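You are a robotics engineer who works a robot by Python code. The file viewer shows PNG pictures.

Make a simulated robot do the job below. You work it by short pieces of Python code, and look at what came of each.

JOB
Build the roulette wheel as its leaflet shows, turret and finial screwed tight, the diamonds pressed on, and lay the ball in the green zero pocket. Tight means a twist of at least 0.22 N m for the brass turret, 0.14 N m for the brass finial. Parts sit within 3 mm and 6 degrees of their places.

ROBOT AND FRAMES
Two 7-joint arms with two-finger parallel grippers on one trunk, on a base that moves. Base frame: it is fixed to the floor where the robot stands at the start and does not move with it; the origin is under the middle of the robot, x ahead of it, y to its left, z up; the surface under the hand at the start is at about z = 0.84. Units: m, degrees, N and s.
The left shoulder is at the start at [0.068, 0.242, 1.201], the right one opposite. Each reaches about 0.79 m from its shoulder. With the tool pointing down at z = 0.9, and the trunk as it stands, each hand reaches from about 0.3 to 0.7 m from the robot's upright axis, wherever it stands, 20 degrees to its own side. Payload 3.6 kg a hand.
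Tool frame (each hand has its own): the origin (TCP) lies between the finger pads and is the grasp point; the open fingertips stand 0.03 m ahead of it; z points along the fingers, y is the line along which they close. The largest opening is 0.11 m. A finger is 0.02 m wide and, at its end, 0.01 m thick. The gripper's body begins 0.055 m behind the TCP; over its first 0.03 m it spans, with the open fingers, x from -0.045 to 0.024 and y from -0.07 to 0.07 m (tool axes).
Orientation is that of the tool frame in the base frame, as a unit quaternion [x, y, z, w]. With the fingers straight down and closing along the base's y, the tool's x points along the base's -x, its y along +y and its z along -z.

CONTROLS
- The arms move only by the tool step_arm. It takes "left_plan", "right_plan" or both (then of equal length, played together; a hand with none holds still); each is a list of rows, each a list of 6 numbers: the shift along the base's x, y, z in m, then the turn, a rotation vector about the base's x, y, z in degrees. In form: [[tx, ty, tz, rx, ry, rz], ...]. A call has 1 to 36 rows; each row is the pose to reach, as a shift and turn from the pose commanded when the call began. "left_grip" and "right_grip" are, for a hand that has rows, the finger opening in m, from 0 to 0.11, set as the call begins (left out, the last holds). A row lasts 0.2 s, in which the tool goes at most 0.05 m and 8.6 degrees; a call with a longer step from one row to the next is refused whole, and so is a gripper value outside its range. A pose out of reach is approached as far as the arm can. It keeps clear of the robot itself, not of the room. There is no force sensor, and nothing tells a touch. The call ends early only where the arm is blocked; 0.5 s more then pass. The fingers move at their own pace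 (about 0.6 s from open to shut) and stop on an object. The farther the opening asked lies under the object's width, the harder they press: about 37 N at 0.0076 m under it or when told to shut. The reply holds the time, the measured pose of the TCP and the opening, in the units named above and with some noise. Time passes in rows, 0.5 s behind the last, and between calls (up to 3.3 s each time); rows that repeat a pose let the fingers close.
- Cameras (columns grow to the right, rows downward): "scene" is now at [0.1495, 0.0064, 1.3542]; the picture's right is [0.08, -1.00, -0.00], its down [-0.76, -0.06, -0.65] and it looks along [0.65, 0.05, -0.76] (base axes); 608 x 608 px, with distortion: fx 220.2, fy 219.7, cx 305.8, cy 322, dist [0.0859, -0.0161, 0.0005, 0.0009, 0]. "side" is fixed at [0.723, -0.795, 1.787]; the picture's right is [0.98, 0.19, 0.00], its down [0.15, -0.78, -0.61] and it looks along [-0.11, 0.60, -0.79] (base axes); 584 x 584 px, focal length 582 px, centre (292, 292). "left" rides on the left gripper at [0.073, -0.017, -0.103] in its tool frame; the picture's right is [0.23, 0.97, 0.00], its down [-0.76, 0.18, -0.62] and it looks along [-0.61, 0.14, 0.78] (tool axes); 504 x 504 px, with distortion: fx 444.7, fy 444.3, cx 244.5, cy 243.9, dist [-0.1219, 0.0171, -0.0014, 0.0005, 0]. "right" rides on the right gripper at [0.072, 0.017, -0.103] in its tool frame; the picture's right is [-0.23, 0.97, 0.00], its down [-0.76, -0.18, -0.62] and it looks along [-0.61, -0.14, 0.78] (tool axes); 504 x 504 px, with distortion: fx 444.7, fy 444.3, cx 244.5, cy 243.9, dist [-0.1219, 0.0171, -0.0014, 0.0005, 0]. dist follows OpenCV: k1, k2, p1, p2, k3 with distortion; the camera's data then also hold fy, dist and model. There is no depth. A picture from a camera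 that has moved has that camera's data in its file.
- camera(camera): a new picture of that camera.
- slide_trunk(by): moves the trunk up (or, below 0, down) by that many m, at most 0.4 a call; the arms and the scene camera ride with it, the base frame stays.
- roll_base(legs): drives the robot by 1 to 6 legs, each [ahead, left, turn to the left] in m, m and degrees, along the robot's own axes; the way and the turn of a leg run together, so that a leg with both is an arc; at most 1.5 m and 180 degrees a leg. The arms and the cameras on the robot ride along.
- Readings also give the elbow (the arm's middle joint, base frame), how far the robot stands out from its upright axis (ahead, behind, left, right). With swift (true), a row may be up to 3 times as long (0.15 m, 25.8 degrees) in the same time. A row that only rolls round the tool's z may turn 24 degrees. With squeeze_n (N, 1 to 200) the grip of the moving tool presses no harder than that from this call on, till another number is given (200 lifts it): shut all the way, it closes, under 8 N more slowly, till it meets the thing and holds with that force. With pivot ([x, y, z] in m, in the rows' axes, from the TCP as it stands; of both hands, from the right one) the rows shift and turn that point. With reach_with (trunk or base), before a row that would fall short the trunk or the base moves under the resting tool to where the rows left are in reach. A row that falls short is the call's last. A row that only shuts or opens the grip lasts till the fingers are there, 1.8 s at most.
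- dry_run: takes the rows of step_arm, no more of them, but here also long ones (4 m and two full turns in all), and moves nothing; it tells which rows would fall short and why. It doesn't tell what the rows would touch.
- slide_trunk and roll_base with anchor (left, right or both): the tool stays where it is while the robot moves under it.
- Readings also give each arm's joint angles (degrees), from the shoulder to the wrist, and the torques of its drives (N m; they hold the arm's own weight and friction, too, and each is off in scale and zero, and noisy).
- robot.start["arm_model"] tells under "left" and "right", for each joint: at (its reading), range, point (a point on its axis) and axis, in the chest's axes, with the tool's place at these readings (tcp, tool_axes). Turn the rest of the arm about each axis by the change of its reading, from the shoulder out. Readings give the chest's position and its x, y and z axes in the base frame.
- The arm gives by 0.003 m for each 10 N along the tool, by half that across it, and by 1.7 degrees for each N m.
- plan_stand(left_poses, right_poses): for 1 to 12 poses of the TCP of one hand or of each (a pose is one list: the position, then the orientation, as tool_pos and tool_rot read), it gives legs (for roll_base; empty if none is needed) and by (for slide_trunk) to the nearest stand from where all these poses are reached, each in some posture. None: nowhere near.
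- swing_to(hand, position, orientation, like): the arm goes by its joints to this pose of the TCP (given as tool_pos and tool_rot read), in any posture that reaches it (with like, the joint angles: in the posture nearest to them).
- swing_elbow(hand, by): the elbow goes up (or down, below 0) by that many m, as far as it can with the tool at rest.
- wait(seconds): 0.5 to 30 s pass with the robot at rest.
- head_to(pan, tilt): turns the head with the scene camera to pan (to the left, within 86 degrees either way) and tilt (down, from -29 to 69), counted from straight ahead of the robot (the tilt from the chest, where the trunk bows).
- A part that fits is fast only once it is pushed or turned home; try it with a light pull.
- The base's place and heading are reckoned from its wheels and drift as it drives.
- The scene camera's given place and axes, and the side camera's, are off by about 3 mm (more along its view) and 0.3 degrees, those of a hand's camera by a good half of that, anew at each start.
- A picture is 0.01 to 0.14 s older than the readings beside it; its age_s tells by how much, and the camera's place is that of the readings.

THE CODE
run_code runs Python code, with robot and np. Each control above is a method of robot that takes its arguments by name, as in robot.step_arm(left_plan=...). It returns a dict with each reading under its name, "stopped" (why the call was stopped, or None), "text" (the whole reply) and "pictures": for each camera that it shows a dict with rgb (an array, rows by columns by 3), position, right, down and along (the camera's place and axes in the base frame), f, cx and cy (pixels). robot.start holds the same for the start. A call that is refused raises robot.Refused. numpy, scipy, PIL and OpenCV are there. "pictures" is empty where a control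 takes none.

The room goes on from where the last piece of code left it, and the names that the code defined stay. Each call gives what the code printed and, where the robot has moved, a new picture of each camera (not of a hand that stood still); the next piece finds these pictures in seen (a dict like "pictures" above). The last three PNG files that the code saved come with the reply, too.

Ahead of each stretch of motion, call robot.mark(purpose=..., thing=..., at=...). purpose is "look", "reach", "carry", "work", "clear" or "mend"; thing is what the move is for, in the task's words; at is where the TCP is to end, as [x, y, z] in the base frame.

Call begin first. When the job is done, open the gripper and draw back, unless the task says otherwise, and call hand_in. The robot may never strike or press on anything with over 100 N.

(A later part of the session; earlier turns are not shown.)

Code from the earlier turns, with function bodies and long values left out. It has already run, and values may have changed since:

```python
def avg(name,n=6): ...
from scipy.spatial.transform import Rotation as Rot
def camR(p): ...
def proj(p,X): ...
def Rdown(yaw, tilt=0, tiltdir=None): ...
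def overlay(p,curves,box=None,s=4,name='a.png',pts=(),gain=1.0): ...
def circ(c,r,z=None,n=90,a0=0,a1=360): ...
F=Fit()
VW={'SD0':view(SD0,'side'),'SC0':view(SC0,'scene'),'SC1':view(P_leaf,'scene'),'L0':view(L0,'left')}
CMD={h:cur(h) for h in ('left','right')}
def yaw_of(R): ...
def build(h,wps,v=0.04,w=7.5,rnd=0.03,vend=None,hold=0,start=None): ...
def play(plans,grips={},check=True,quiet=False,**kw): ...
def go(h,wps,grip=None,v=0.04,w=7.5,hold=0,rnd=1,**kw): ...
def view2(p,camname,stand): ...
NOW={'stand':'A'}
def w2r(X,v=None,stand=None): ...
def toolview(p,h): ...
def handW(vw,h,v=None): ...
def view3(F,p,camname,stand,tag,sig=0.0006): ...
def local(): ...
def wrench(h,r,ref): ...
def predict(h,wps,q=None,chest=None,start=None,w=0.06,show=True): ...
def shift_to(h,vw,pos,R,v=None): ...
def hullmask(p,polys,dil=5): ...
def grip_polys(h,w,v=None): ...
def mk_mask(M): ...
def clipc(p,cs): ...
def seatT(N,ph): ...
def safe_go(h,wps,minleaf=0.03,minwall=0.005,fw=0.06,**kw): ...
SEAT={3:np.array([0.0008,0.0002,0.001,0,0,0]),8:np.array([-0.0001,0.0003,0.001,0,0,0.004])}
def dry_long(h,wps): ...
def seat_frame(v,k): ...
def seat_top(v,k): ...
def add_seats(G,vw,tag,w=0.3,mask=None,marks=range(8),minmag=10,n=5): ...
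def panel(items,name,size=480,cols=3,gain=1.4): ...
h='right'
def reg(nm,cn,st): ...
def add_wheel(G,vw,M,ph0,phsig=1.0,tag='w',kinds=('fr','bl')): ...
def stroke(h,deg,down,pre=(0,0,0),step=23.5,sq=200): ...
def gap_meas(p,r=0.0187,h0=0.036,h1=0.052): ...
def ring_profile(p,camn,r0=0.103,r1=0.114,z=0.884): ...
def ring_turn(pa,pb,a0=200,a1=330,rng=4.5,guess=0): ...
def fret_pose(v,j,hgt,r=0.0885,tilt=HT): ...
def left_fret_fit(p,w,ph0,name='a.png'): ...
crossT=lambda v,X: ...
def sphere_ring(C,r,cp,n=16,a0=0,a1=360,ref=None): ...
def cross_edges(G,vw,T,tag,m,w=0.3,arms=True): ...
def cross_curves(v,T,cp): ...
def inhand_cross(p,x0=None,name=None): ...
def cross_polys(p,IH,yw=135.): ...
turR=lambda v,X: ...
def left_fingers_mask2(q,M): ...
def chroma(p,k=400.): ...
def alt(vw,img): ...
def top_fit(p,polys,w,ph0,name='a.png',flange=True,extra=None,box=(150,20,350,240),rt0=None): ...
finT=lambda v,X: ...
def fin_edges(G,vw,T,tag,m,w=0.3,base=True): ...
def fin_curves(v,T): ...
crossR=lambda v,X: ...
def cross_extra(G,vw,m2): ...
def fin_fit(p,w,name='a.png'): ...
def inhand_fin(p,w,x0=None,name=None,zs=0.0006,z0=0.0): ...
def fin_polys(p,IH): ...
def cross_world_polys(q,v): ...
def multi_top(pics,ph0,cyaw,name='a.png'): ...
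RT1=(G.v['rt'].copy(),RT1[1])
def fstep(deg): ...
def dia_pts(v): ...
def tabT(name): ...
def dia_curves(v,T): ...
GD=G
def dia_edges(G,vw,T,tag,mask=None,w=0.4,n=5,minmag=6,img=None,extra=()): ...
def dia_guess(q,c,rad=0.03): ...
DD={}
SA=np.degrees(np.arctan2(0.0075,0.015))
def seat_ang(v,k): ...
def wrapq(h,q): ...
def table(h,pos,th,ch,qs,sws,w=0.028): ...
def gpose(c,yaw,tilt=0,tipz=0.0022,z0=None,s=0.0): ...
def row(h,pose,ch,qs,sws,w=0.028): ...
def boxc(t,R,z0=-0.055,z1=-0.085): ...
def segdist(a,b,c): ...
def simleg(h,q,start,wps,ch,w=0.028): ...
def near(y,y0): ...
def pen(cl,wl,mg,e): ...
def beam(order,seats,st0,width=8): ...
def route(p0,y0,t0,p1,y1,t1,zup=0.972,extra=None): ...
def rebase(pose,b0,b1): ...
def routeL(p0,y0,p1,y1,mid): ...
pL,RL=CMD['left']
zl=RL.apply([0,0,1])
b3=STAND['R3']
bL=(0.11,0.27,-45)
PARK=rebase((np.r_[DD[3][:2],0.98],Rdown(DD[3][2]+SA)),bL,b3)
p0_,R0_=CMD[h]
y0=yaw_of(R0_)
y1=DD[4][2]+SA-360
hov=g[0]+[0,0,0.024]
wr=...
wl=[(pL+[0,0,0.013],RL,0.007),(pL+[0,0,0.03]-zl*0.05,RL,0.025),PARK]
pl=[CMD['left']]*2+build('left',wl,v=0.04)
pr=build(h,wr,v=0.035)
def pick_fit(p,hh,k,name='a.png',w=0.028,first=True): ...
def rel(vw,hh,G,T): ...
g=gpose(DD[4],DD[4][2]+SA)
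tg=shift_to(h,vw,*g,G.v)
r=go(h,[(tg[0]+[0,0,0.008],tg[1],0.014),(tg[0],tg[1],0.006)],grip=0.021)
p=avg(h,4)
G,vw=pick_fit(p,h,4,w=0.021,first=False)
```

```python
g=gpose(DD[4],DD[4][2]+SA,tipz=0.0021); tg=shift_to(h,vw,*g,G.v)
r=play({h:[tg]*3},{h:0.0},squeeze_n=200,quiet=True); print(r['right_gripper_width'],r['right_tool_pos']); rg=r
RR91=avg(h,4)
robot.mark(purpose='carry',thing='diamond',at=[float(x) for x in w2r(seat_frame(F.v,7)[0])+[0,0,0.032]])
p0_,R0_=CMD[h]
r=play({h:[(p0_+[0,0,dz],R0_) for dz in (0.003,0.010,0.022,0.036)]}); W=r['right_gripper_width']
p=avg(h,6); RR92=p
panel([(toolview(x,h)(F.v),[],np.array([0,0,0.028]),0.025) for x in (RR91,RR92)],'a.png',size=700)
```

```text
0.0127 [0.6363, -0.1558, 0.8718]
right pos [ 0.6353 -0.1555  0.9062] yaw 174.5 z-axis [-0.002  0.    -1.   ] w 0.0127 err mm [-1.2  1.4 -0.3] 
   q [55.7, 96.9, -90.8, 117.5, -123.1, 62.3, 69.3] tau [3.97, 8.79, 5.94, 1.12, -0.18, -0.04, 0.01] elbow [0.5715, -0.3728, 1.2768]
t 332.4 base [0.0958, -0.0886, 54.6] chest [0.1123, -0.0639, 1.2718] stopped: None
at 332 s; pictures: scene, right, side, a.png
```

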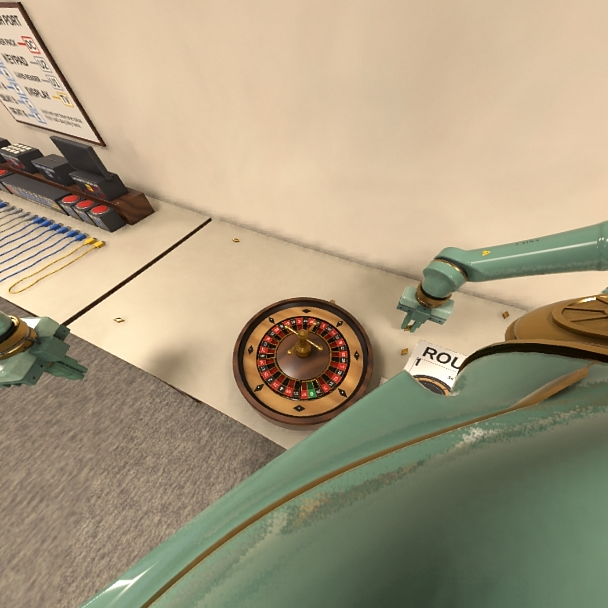

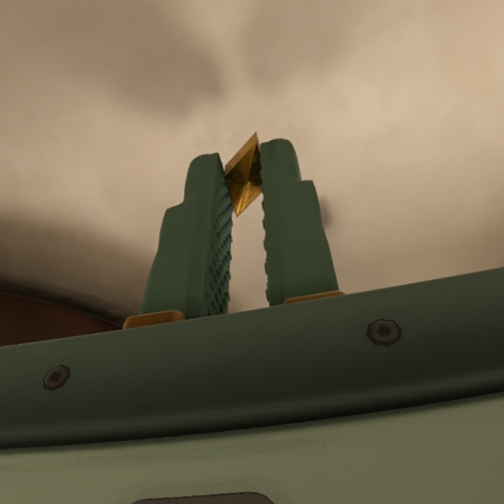

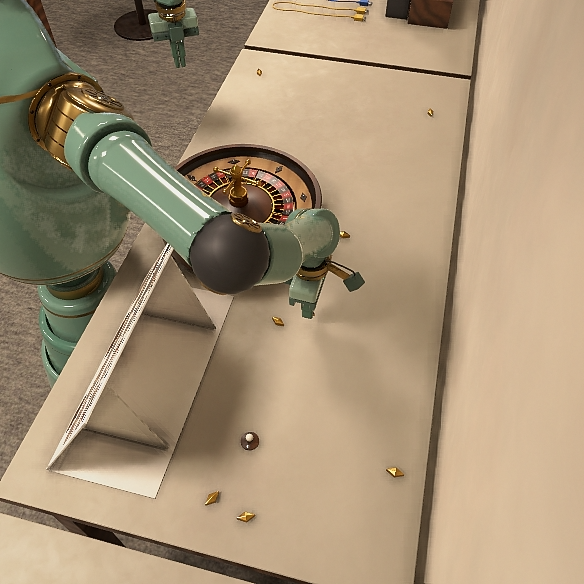

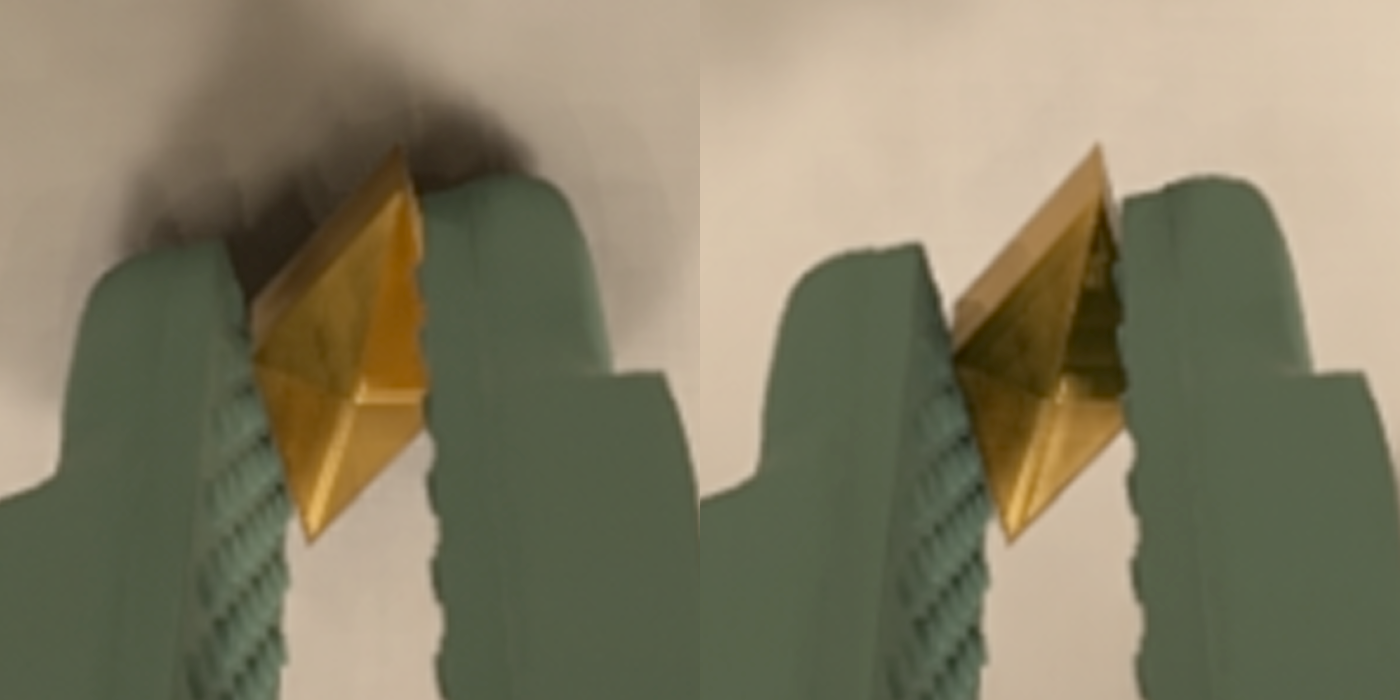

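```python
G=local(); G.par('dm',F.v['dm'],[0.0004,0.0003,0.0005,0.0003])
for n,k,g0 in [('RR20',3,GD.v['pRR20']),('RR40',3,GD.v['pRR40']),('RR44',3,GD.v['pRR44']),('RR27',4,GD.v['pRR27']),('RR89',4,[0.636,-0.1578,148.5]),('RR90',4,[0.634,-0.1561,147.7])]:
    pp=globals()[n]; vw=view3(G,pp,'right',{'RR20':'R2','RR27':'R3'}.get(n,'R3'),'z'+n,0.0004) if n in('RR89','RR90','RR40','RR44') else VW[n]
    G.par('p'+n,g0,[0.004,0.004,10]); T=tabT('p'+n); dia_edges(G,vw,T,n,mk_mask(hullmask(pp,grip_polys('right',0.021),2)) if n=='RR90' else None)
G.solve((3,1.5,1.2),show=('dm',)); G.report(); print({n:G.v['n_z'+n][:3].round(4) for n in ('RR89','RR90','RR40','RR44')})
F.v['dm']=G.v['dm'].copy()
def hand_dia(G,c,tilt,depth,x0=None,sig=(0.002,0.0006,0.0005,0.008,0.012,0.05),s=0.0):
    Rn=Rdown(0,tilt,0).inv()*Rot.from_euler('z',-c*SA,degrees=True); foot=np.array([0,0,0.03])+Rdown(0,tilt,0).inv().apply([-s,0,-depth])
    G.par('ih',np.zeros(6) if x0 is None else x0,list(sig),mean=np.zeros(6)); up=Rn.apply([0,0,0.005])
    def pose(v): Rr=Rot.from_rotvec(v['ih'][3:]); return foot+up-Rr.apply(up)+v['ih'][:3],Rr*Rn
    def T(v,X): t_,R_=pose(v); return t_+R_.apply(X)
    return T,pose
def occl(p,hh,w):
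    P=grip_polys(hh,w); return hullmask(p,(P[2:4] if hh=='right' else P[0:2])+P[4:],1)
def inhand_dia(pics,hh,w,c,tilt,depth,x0=None,name=None,s=0.0,zs=0.0005):
    G=local(); T,pose=hand_dia(G,c,tilt,depth,x0,s=s,sig=(0.002,0.0006,zs,0.008,0.012,0.05))
    for rng in ((5,2.5),(1.5,1.2)):
        G.obs=[]
        for i,pp in enumerate(pics): tv=toolview(pp,hh); dia_edges(G,tv,T,'ih%d'%i,mk_mask(occl(pp,hh,w)))
        G.solve(rng,show=False)
    print('in hand mm',(G.v['ih'][:3]*1e3).round(2),'deg',np.degrees(G.v['ih'][3:]).round(2),'sd',(G.sd['ih'][:3]*1e3).round(2),np.degrees(G.sd['ih'][3:]).round(2)); G.report()
    if name: panel([(toolview(pp,hh)(G.v),dia_curves(G.v,T),np.array([0,0,0.028]),0.022) for pp in pics],name,size=600)
    return pose(G.v),G.v['ih'].copy()
IH,ih=inhand_dia([RR91,RR92],h,W,1,0,0.0021,name='a.png'); print(IH[0])
IH2,ih2=inhand_dia([RR91,RR92],h,W,1,0,0.0021,zs=0.005)
```

```text
dm [0.0146 0.0073 0.0074 0.0107] +- [0.0002 0.0001 0.0003 0.0003]
 RR20 n34 0.29/+0.29; RR40 n46 0.12/-0.11; RR44 n46 0.11/+0.11; RR27 n35 0.17/-0.05; RR89 n45 0.20/-0.18; RR90 n41 0.14/+0.07;
{'RR89': array([ 0., -0., -0.]), 'RR90': array([-0.,  0.,  0.]), 'RR40': array([ 0., -0., -0.]), 'RR44': array([-0.,  0.,  0.])}
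in hand mm [-0.21 -0.05 -0.04] deg [ 0.01 -0.04 -0.64] sd [0.32 0.15 0.48] [0.46 0.68 0.71]
 ih0 n28 0.11/+0.06; ih1 n30 0.15/-0.09;
[-0.0002 -0.0001  0.0321]
in hand mm [-0.01  0.02 -0.37] deg [ 0.01 -0.04 -0.49] sd [0.92 0.33 1.49] [0.46 0.68 0.88]
 ih0 n28 0.13/+0.07; ih1 n30 0.15/-0.06;
at 332 s; pictures: a.png
```

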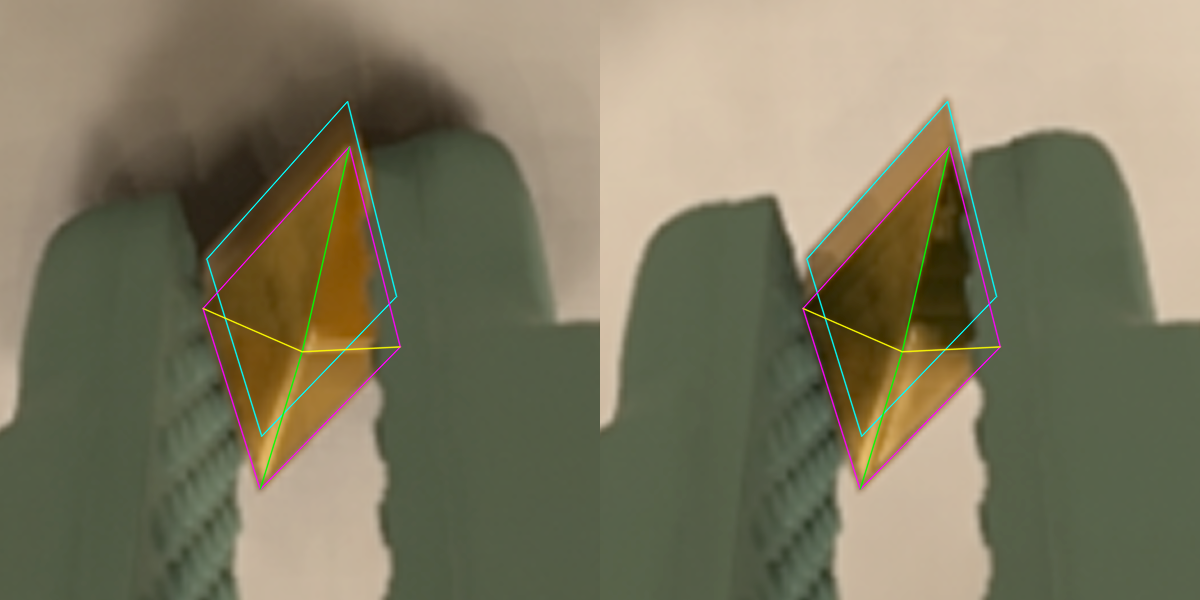

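```python
def seat_pose(v,k,IH,hgt,ynear,c=1):
    o=seat_frame(v,k)[0]; a=seat_ang(v,k); best=None
    for fl in (0,180):
        Rt=Rot.from_euler('z',a+fl,degrees=True)*IH[1].inv(); d=abs((yaw_of(Rt)-ynear+180)%360-180)
        if best is None or d<best[0]: best=(d,o+[0,0,hgt]-Rt.apply(IH[0]),Rt)
    return best[1],best[2]
K=7; YS=-179
tp,tR=seat_pose(F.v,K,IH,0.030,YS); tp=w2r(tp); print(tp,yaw_of(tR))
p0_,R0_=CMD[h]
wps=[(np.r_[p0_[:2]+(tp[:2]-p0_[:2])*0.15,0.955],R0_),(np.r_[p0_[:2]+(tp[:2]-p0_[:2])*0.8,0.968],tR),(tp,tR,0.02)]
r=safe_go(h,wps,fw=0.014,v=0.03)
p=avg(h,6); RR93=p; print(r['right_gripper_width'])
```

```text
[0.567  0.0291 0.9525] -179.92151846342986
model: leaf 0.082 wall 0.131 low 0.131 margin 19 j4 [  64.   69.  -80.  120. -137.   95.   78.]
right pos [0.5689 0.0293 0.9529] yaw -179.9 z-axis [-0.     0.002 -1.   ] w 0.0127 err mm [1.9 0.2 0.4] 
   q [66.1, 68.9, -82.0, 119.6, -136.5, 94.1, 78.1] tau [8.75, 5.48, 7.14, 1.92, -0.03, -0.21, -0.04] elbow [0.6212, -0.2487, 1.2082]
t 334.9 base [0.0958, -0.0886, 54.6] chest [0.1106, -0.0644, 1.2719] stopped: None
0.0127
at 335 s; pictures: scene, right, side
```

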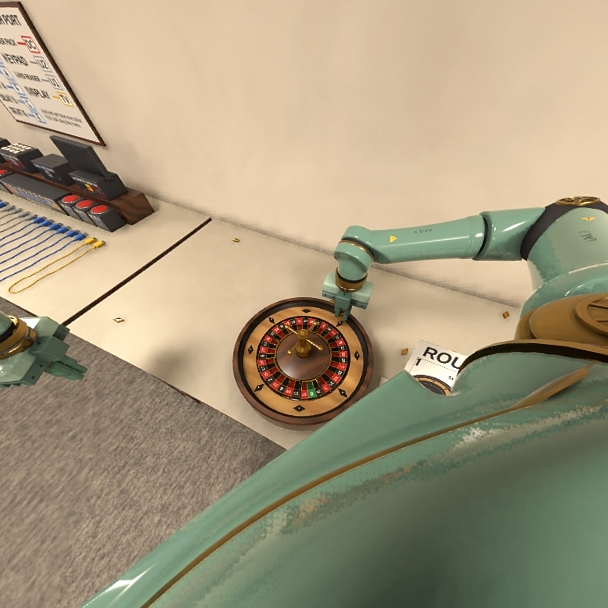

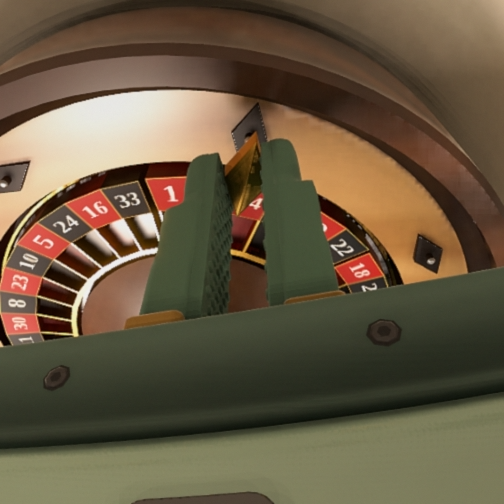

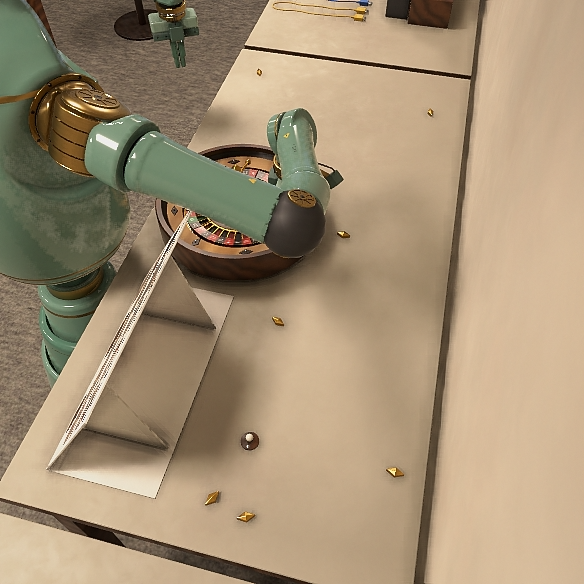

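```python
def dia_polys(p,hh,IH):
    tvv=toolview(p,hh)(F.v); return [proj(tvv,IH[0]+IH[1].apply(dia_pts(F.v)))]
def rim_hidden(q,X,v,m=0.0008):
    """True where the bowl's rim hides the point from the camera"""
    cp=q['position']; t=(v['rim'][1]-X[:,2])/(cp[2]-X[:,2]); Y=X+(cp-X)*t[:,None]; return np.hypot(*(Y[:,:2]-v['B']).T)>0.170-m
PLACED={}
def placed_polys(q,v):
    out=[]
    for k in PLACED:
        X=seatT(k)(v,dia_pts(v)); Y=(X-q['position'])@camR(q).T
        if (Y[:,2]>0.04).all() and (np.hypot(Y[:,0],Y[:,1])<1.1*Y[:,2]).all(): out.append(proj(q,X))
    return out
def seatT(k):
    def T(v,X): o,A,Bv=seat_frame(v,k); X=np.asarray(X); return o+X[:,:1]*A+X[:,1:2]*Bv+X[:,2:]*[0,0,1.]
    return T
def tower_polys(q,v):
    X=np.r_[circ(v['B'],0.058,0.962,n=24),circ(v['B'],0.058,0.976,n=24),circ(v['B'],0.02,0.90,n=12),circ(v['B'],0.005,1.0,n=6)]; Y=(X-q['position'])@camR(q).T; ok=(Y[:,2]>0.02)&(np.hypot(Y[:,0],Y[:,1])<1.2*Y[:,2])
    return [proj(q,X[ok])] if ok.sum()>2 else []
def bowl_obs(G,vw,p,hh,w,held,tag,K):
    q=vw(G.v); v=G.v; M=np.maximum(hullmask(p,grip_polys(hh,w)+held,2),hullmask(p,placed_polys(q,v)+tower_polys(q,v),3)); m0=mk_mask(M)
    def inview(C): Y=(C-q['position'])@camR(q).T; return (Y[:,2]>0.04)&(np.hypot(Y[:,0],Y[:,1])<0.9*Y[:,2])
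    m1=lambda pp,uv,C:m0(pp,uv,C)&inview(C); m2=lambda pp,uv,C:m1(pp,uv,C)&~rim_hidden(q,C,v,0.0012)
    G.edge(vw,lambda v:circ(v['B'],*v['ap_in'],n=150),w=0.25,minmag=12,mask=m2,tag=tag+'in')
    G.edge(vw,lambda v:circ(v['B'],*v['ap_out'],n=150),w=0.25,minmag=12,mask=m2,tag=tag+'out')
    def far(C): e=C[:,:2]-v['B']; return ((q['position'][:2]-C[:,:2])*e).sum(1)<0
    G.edge(vw,lambda v:circ(v['B'],*v['rim'],n=120),w=0.12,minmag=12,mask=lambda pp,uv,C:m1(pp,uv,C)&far(C),tag=tag+'rim')
    G.edge(vw,lambda v:circ(v['B'],v['rimi'][0],v['rim'][1],n=150),w=0.15,minmag=25,mask=lambda pp,uv,C:m1(pp,uv,C)&rim_hidden(q,np.c_[v['B']+(C[:,:2]-v['B'])*0.157/0.17,0*C[:,2]+0.8906],v,0.0),tag=tag+'rimi')
    add_seats(G,vw,tag+'mk',0.35,m2,[k for k in range(8) if k not in PLACED and k!=K],n=6)
    if K not in PLACED: add_seats(G,vw,tag+'K',0.6,m2,[K],n=8)
    for k in PLACED:
        X=seatT(k)(v,dia_pts(v))
        if inview(X).all():
            Mh=mk_mask(hullmask(p,grip_polys(hh,w)+held+tower_polys(q,v),2))
            if USEPL: dia_edges(G,vw,seatT(k),tag+'pl',lambda pp,uv,C:Mh(pp,uv,C)&~rim_hidden(q,C,v,0.0012),w=0.2,img=q['_f'],minmag=12)
USEPL=False
def pin_curves(v,k,cp=None):
    o=seat_frame(v,k)[0]; return [circ(o,v['pin'][0],o[2]),circ(o,v['pin'][0],o[2]+v['pin'][1])]
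F.v['pin']=np.array([0.002,0.0045]); F.v['rimi']=np.array([0.170])
def seat_fit(p,hh,w,IH,K,name='a.png',free=False):
    G=local(); vw=view3(G,p,hh,NOW['stand'],'x',0.0015); G.prior['n_x']=(np.zeros(6),np.array([0.0015]*3+[0.002]*3)); G.par('rimi',F.v['rimi'],[0.0004])
    held=dia_polys(p,hh,IH) if IH is not None else []
    for rng in ((7,4,2.5),(2,1.2)):
        G.obs=[]; bowl_obs(G,vw,p,hh,w,held,'',K); G.solve(rng,show=False)
    G.report(); v=G.v; q=vw(v); print('n',(v['n_x']*1e3).round(2),'sd',(G.sd['n_x']*1e3).round(2),'rimi',v['rimi'])
    if name:
        cs=[seat_top(v,K)[[0,1,2,3,0]]]+pin_curves(v,K)
        panel([(q,cs,seat_frame(v,K)[0],0.024),(q,[],seat_frame(v,K)[0],0.024)],name,size=600)
    return G,vw
def seat_off(G,vw,hh,IH,K):
    v=G.v; t_,R_=handW(vw,hh,v); f=t_+R_.apply(IH[0])-seat_frame(v,K)[0]; Rd=R_*IH[1]; ax=Rd.apply([1,0,0]); dy=(np.degrees(np.arctan2(ax[1],ax[0]))-seat_ang(v,K)+90)%180-90; a=np.radians(yaw_of(R_))
    print('foot from seat mm',(f*1e3).round(2),'(toward camera %.2f, across %.2f)'%(-1e3*(f[0]*np.cos(a)+f[1]*np.sin(a)),1e3*(-f[0]*np.sin(a)+f[1]*np.cos(a))),'yaw %.2f'%dy,'lean',np.degrees(Rd.apply([0,0,1])[:2]).round(2)); return f
G,vw=seat_fit(p,h,W,IH,K); seat_off(G,vw,h,IH,K); v=G.v
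overlay(vw(v),clipc(vw(v),[circ(v['B'],*v['ap_in'],n=180),circ(v['B'],*v['ap_out'],n=180),circ(v['B'],*v['rim'],n=180),circ(v['B'],v['rimi'][0],v['rim'][1],n=180)]+[seat_top(v,k)[[0,1,2,3,0]] for k in range(8)]),(0,0,504,350),3,'b.png',gain=1.3)
```

```text
 in n31 0.30/+0.30; out n39 0.12/-0.09; rim n1 0.06/-0.06; mk n36 0.30/+0.27; K n20 0.21/+0.16;
n [-0.   -0.2   0.29  0.67  0.4  -1.15] sd [1.46 1.28 1.03 0.27 0.32 0.34] rimi [0.17]
foot from seat mm [ 1.45  1.   30.33] (toward camera 1.45, across -1.00) yaw -0.10 lean [ 0.14 -0.29]
at 335 s; pictures: a.png, b.png
```

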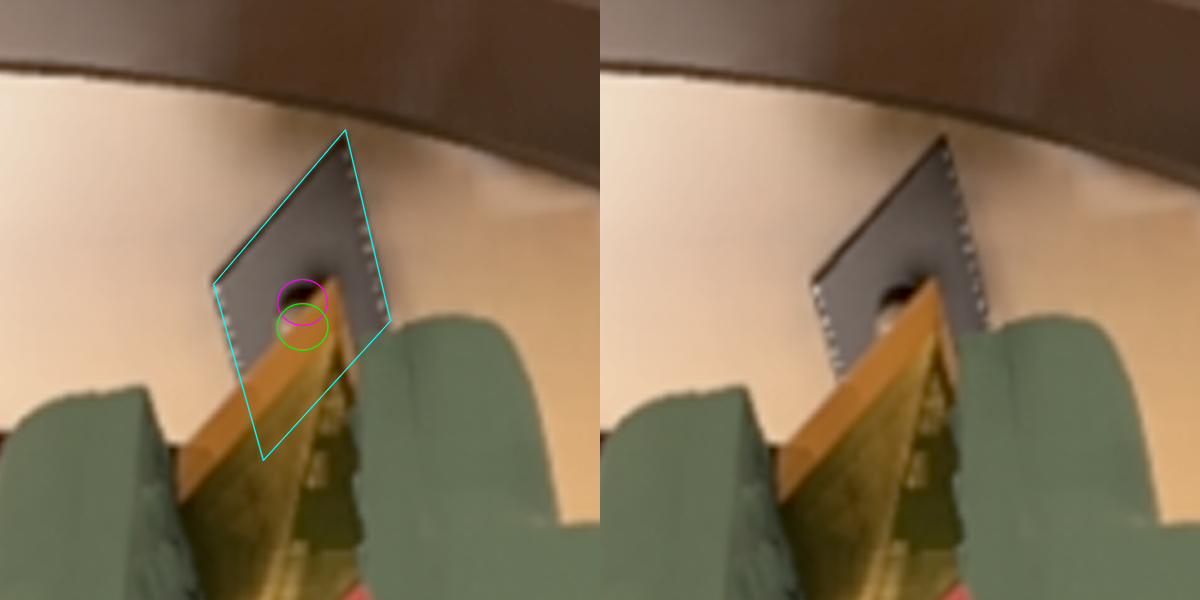

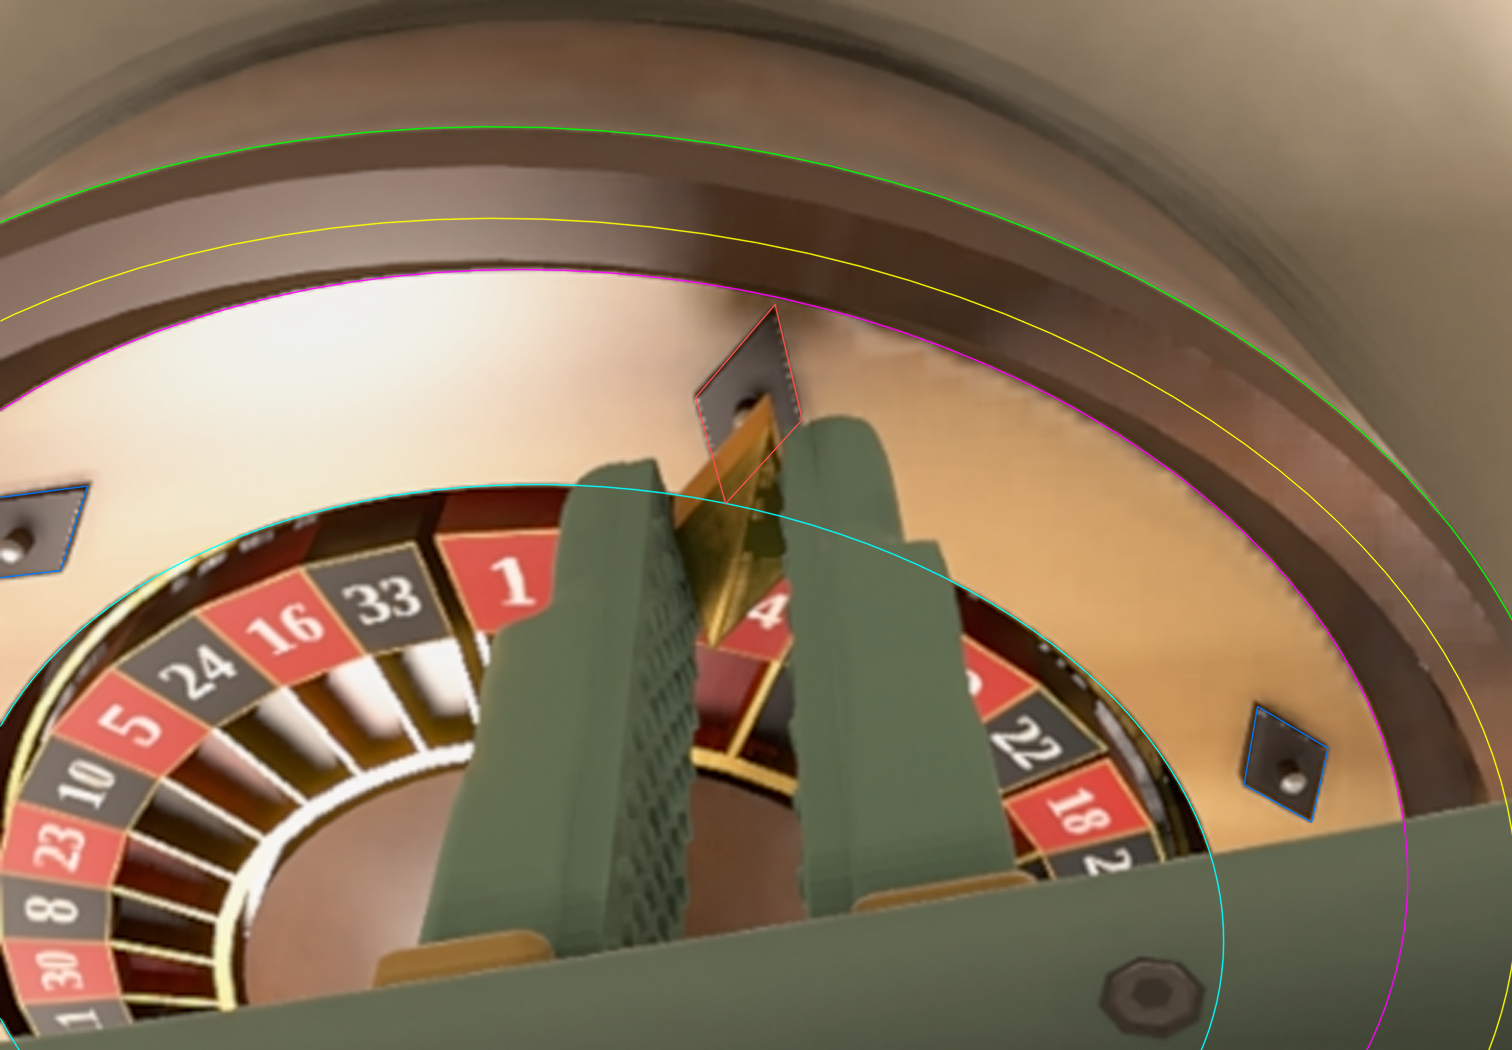

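```python
F.v['rimi']=np.array([0.1655])
tg=shift_to(h,vw,*seat_pose(G.v,K,IH,0.0068,YS),G.v); print((tg[0]-CMD[h][0])*1e3)
r=go(h,[(tg[0]+[0,0,0.007],tg[1],0.012),(tg[0],tg[1],0.005)],hold=1); refR=r
p=avg(h,6); RR94=p
IHb,ihb=inhand_dia([p],h,W,1,0,0.0021,ih)
G,vw=seat_fit(p,h,W,IH,K); f=seat_off(G,vw,h,IH,K)
```

```text
[ -1.5298  -0.8314 -23.5307]
right pos [0.5665 0.029  0.9266] yaw -179.9 z-axis [ 0.    -0.006 -1.   ] w 0.0127 err mm [ 1.   0.7 -2.4] 
   q [63.3, 67.2, -83.0, 117.4, -138.2, 91.3, 79.5] tau [9.46, 4.41, 6.81, 1.56, -0.18, -0.19, -0.01] elbow [0.6202, -0.2427, 1.1973]
t 336.4 base [0.0958, -0.0886, 54.5] chest [0.1106, -0.0643, 1.2719] stopped: None
in hand mm [-0.64 -0.82 -0.18] deg [ 0.05 -0.03 -2.89] sd [0.37 0.16 0.48] [0.46 0.68 0.92]
 ih0 n22 0.46/-0.23;
 in n19 0.24/+0.24; out n27 0.13/-0.09; mk n3 0.23/-0.01;
n [-0.08 -0.05 -0.05 -0.09 -0.15 -0.1 ] sd [1.48 1.48 1.45 0.44 0.37 0.85] rimi [0.1655]
foot from seat mm [-0.08  0.42  4.9 ] (toward camera -0.08, across -0.42) yaw -0.10 lean [0.01 0.38]
at 336 s; pictures: scene, right, side, a.png
```

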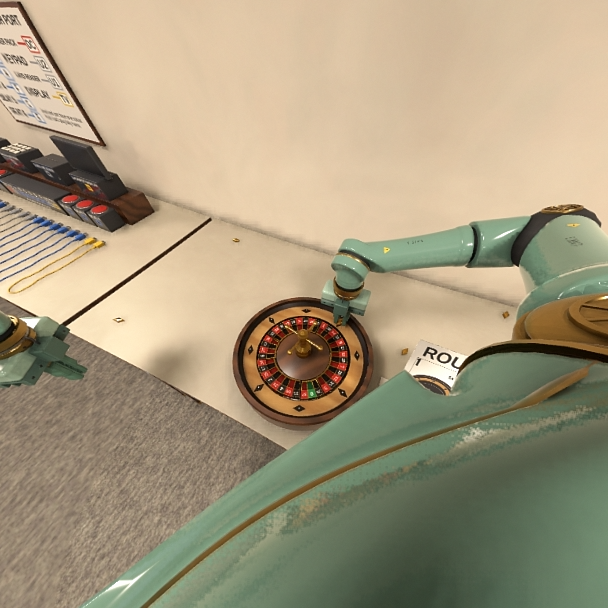

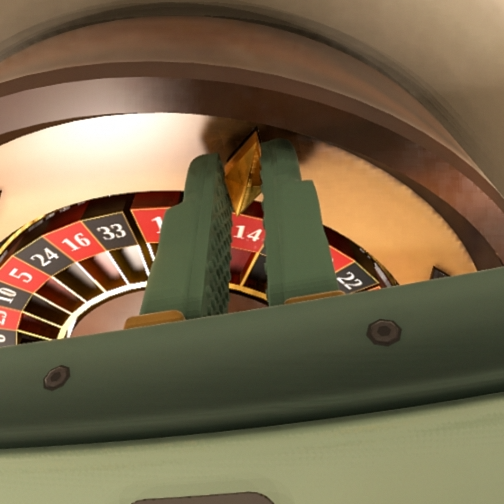

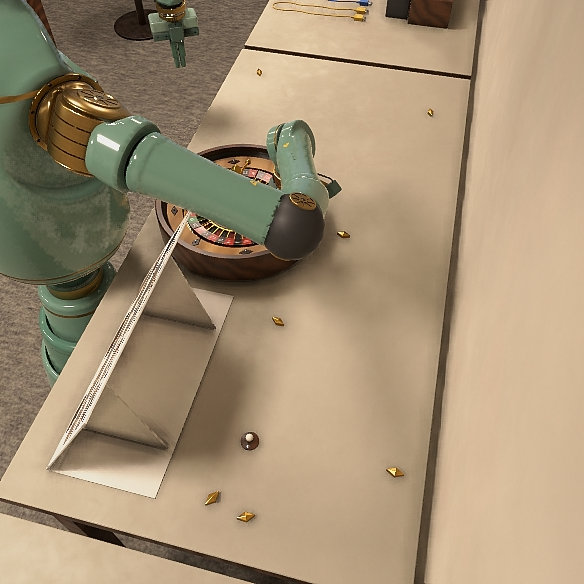

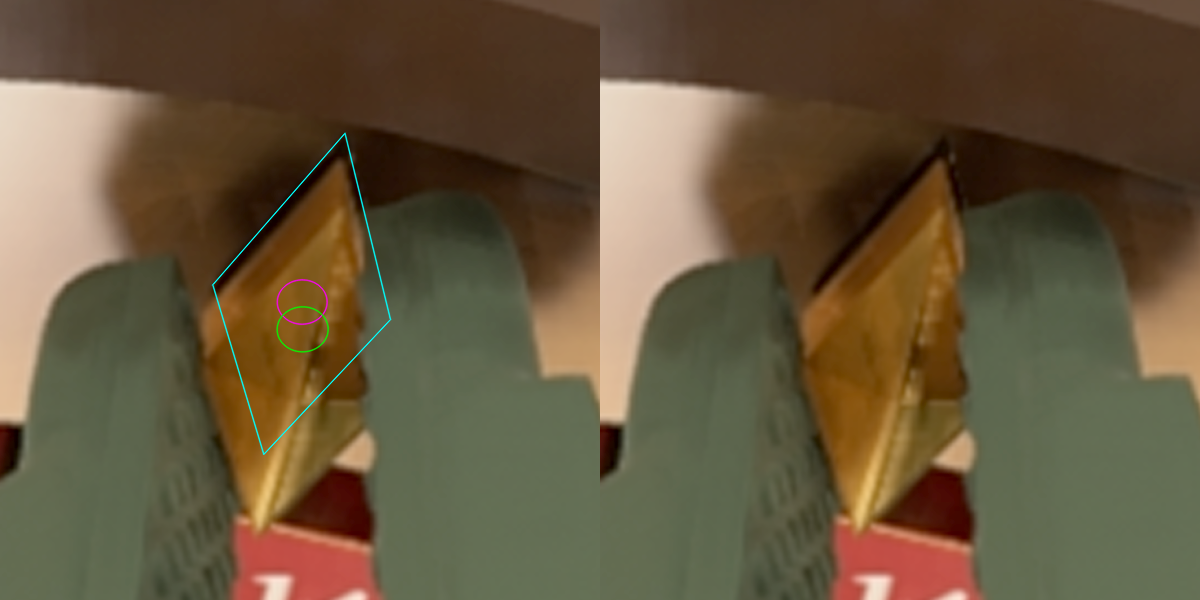

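```python
print(RT1)
PH=[-132.25]
def seat_fit2(pics,hh,K,name='a.png',IHs=None,show=True):
    """pics: (picture,width,IH or None)"""
    G=local(); G.par('rimi',F.v['rimi'],[0.0005]); G.par('rt',RT1[0].copy(),[0.0005,0.0005,0.0004,0.004,0.004]); G.par('phx',[PH[0]],[1.0])
    for n,s0 in SEAT.items(): G.par('s%d'%n,s0,[0.0004,0.0004,0.0003,0.003,0.003,0.004])
    vws=[]
    for i,(p,w,I) in enumerate(pics):
        vws.append(view3(G,p,hh,NOW['stand'],'x%d'%i,0.0015)); G.prior['n_x%d'%i]=(np.zeros(6),np.array([0.0015]*3+[0.0015]*3))
    for rng in ((6,3.5),(2,1.2)):
        G.obs=[]
        for i,((p,w,I),vw) in enumerate(zip(pics,vws)):
            held=dia_polys(p,hh,I) if I is not None else []; bowl_obs(G,vw,p,hh,w,held,'%d'%i,K); q=vw(G.v)
            M=hullmask(p,grip_polys(hh,w)+held+tower_polys(q,G.v),3); add_wheel(G,vw,M,PH[0],tag='w%d_'%i)
        G.solve(rng,show=False)
    v=G.v; q=vws[-1](v); i=len(pics)-1
    if show: G.report(); print('n',(v['n_x%d'%i]*1e3).round(2),'sd',(G.sd['n_x%d'%i]*1e3).round(2),'rimi',v['rimi'],'phx',v['phx'],'rt',v['rt'].round(4))
    if name:
        cs=[seat_top(v,K)[[0,1,2,3,0]]]+pin_curves(v,K); I=pics[-1][2]
        if I is not None: t_,R_=handW(vws[-1],hh,v); P=t_+R_.apply(I[0]+I[1].apply(dia_pts(v))); cs=[cs[0],P[[0,1,2,3,0]],P[[4,5,6,7,4]]]
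        panel([(q,cs,seat_frame(v,K)[0]+[0,0,0.003],0.022),(q,[],seat_frame(v,K)[0]+[0,0,0.003],0.022)],name,size=600,gain=1.8)
    return G,vws[-1]
G,vw=seat_fit2([(RR93,W,IH),(RR94,W,IH)],h,K); f=seat_off(G,vw,h,IH,K)
```

```text
(array([-0.0008,  0.0001,  0.0003,  0.0042,  0.002 ]), array([0.0003, 0.0003, 0.0003, 0.002 , 0.002 ]))
 0in n31 0.23/+0.23; 0out n39 0.12/-0.10; 0rim n1 0.09/-0.09; 0mk n36 0.29/+0.28; 0K n19 0.22/+0.17; w0_6 n5 0.02/+0.01; w0_9 n53 0.12/-0.03; w0_7 n1 0.48/-0.48; 1in n19 0.24/+0.24; 1out n27 0.15/-0.12; 1mk n5 0.14/-0.11; w1_6 n5 0.17/+0.17; w1_9 n41 0.16/+0.02;
n [-0.17 -0.15 -0.26 -0.15 -0.11 -0.3 ] sd [1.45 1.45 1.3  0.38 0.31 0.44] rimi [0.1655] phx [-131.7563] rt [-0.0007  0.0002  0.0003  0.0031  0.0012]
foot from seat mm [0.01 0.48 5.09] (toward camera 0.01, across -0.48) yaw -0.09 lean [0.01 0.36]
at 336 s; pictures: a.png
```

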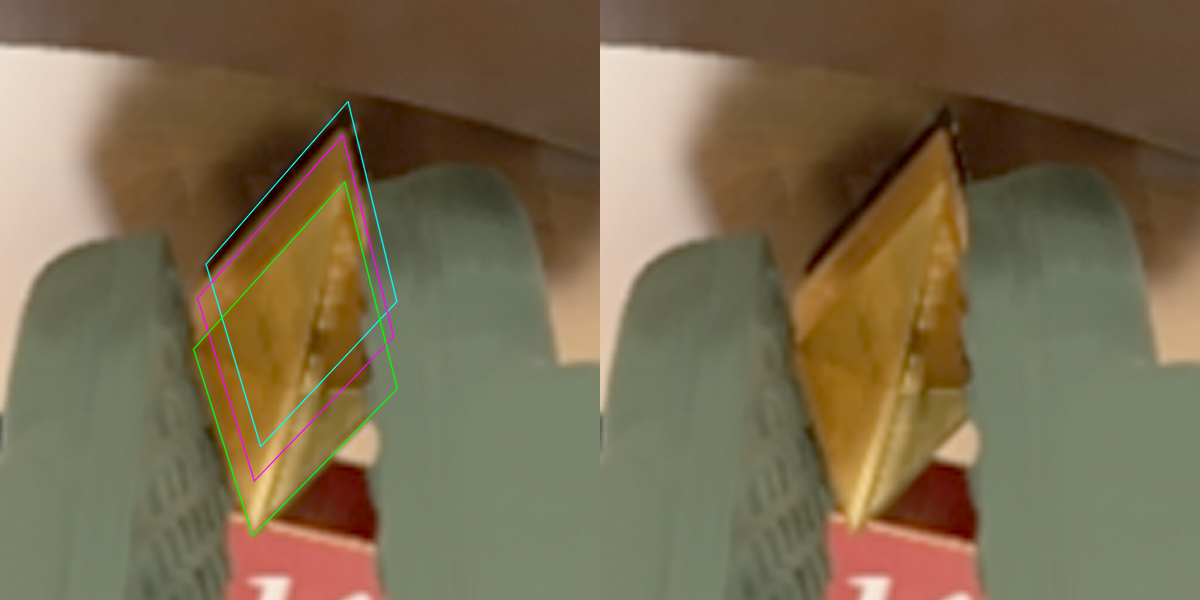

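```python
robot.mark(purpose='work',thing='diamond',at=[float(x) for x in CMD[h][0]-[0,0,0.007]])
p0_,R0_=CMD[h]; d=np.r_[-f[:2],0]
r=play({h:[(p0_+d+[0,0,-dz],R0_) for dz in (0.0003,0.002,0.0036,0.005)]}); print('F',wrench(h,r,refR))
p=avg(h,6); RR95=p
G,vw=seat_fit2([(RR93,W,IH),(p,W,IH)],h,K); f=seat_off(G,vw,h,IH,K)
```

```text
right pos [0.566  0.0288 0.9238] yaw -179.9 z-axis [ 0.002 -0.006 -1.   ] w 0.0127 err mm [ 0.5  1.  -0.2] 
   q [62.8, 67.1, -83.0, 117.2, -138.5, 90.8, 79.8] tau [8.51, 5.84, 6.34, 2.09, -0.06, -0.16, 0.0] elbow [0.6199, -0.2426, 1.1948]
t 337.4 base [0.0958, -0.0886, 54.6] chest [0.1106, -0.0643, 1.2719] stopped: None
F [0.2 1.2 0.4]
 0in n31 0.22/+0.22; 0out n38 0.13/-0.13; 0rim n1 0.12/-0.12; 0mk n36 0.31/+0.27; 0K n20 0.21/+0.16; w0_6 n5 0.15/+0.15; w0_9 n53 0.13/-0.01; w0_7 n1 0.36/-0.36; 1in n19 0.30/+0.16; 1out n24 0.15/-0.10; w1_6 n5 0.04/-0.00; w1_9 n39 0.19/+0.01;
n [-0.16 -0.01 -0.1   0.46  0.03 -0.71] sd [1.46 1.46 1.43 0.4  0.32 0.52] rimi [0.1655] phx [-131.7106] rt [-0.0007  0.0002  0.0003  0.0032  0.0014]
foot from seat mm [-0.11  0.25  1.51] (toward camera -0.11, across -0.26) yaw -0.00 lean [-0.07  0.32]
at 337 s; pictures: scene, right, side, a.png
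```

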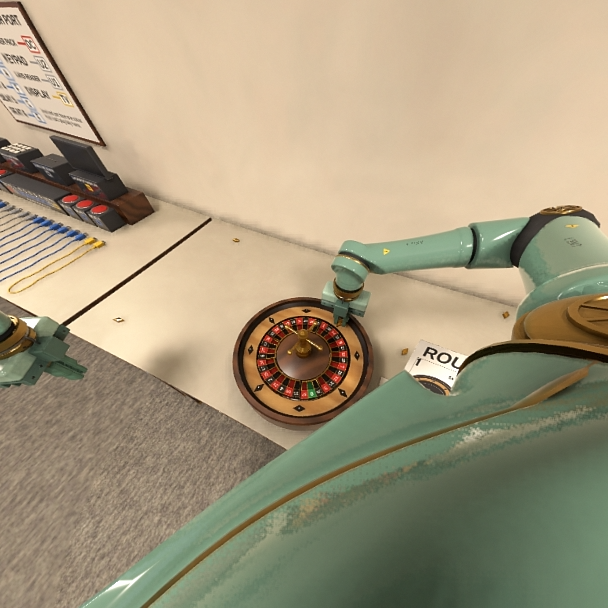

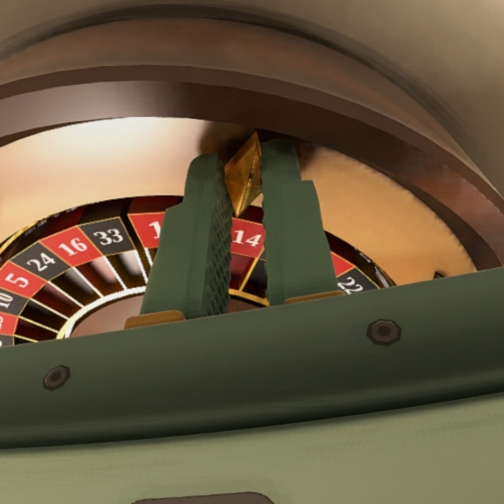

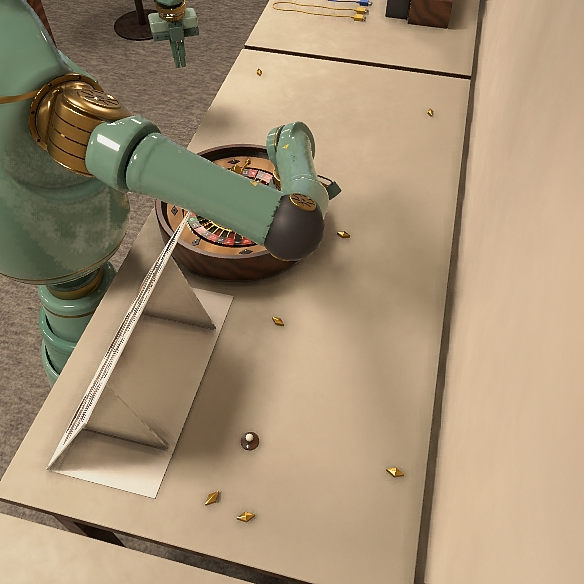

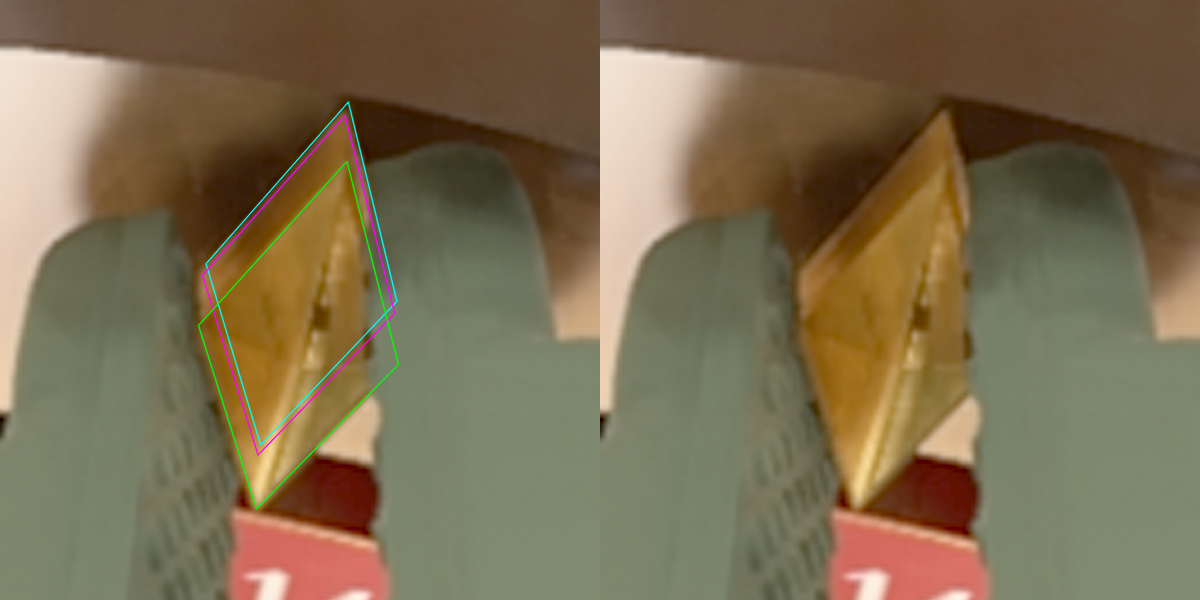

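```python
def press(dzs,hh=None):
    hh=hh or h; p0_,R0_=CMD[hh]; return play({hh:[(p0_+[0,0,-dz],R0_) for dz in dzs]},quiet=True)
r=press((0.0018,0.0035)); print('F',wrench(h,r,refR),r['right_tool_pos'],CMD[h][0],r['right_gripper_width'])
p=avg(h,6); RR96=p
G,vw=seat_fit2([(RR93,W,IH),(p,W,IH)],h,K,show=False); f=seat_off(G,vw,h,IH,K)
```

```text
F [ 1.6 -0.5  9.1] [0.5663, 0.0287, 0.9239] [0.5655 0.0278 0.9205] 0.0127
foot from seat mm [0.25 0.17 1.62] (toward camera 0.25, across -0.17) yaw -0.02 lean [0.01 0.21]
at 338 s; pictures: scene, side, a.png
```

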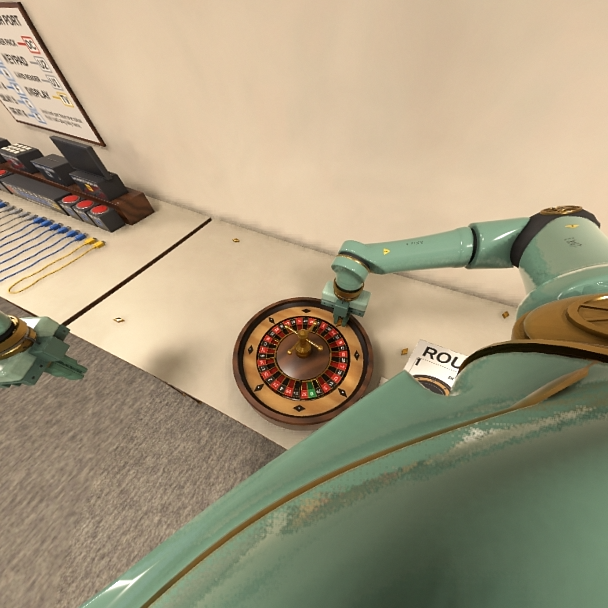

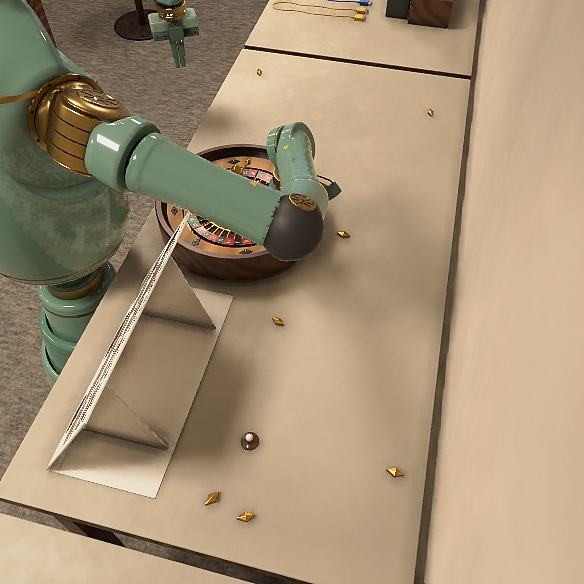

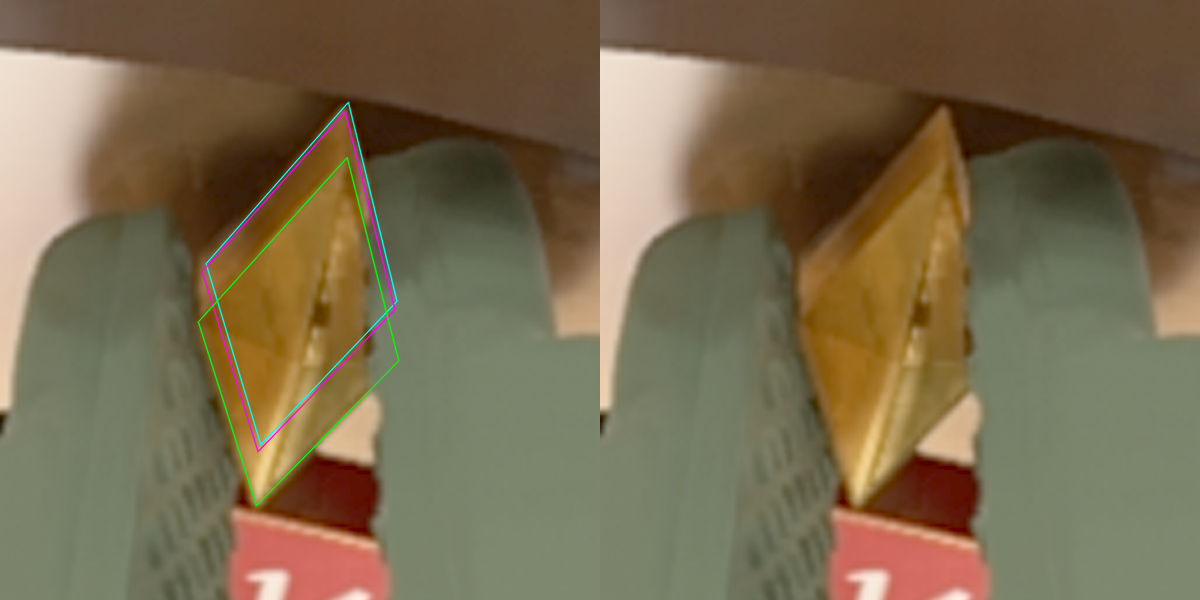

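```python
r=press((0.0016,0.0032)); print('F',wrench(h,r,refR),r['right_tool_pos'],CMD[h][0],r['right_gripper_width'])
p=avg(h,6); RR97=p
G,vw=seat_fit2([(RR93,W,IH),(p,W,IH)],h,K,show=False); f=seat_off(G,vw,h,IH,K)
```

```text
F [ 0.  -0.5 17.6] [0.5663, 0.0287, 0.9238] [0.5655 0.0278 0.9173] 0.0126
foot from seat mm [0.22 0.19 1.47] (toward camera 0.22, across -0.19) yaw -0.03 lean [-0.05  0.21]
at 339 s; pictures: scene, side, a.png
```

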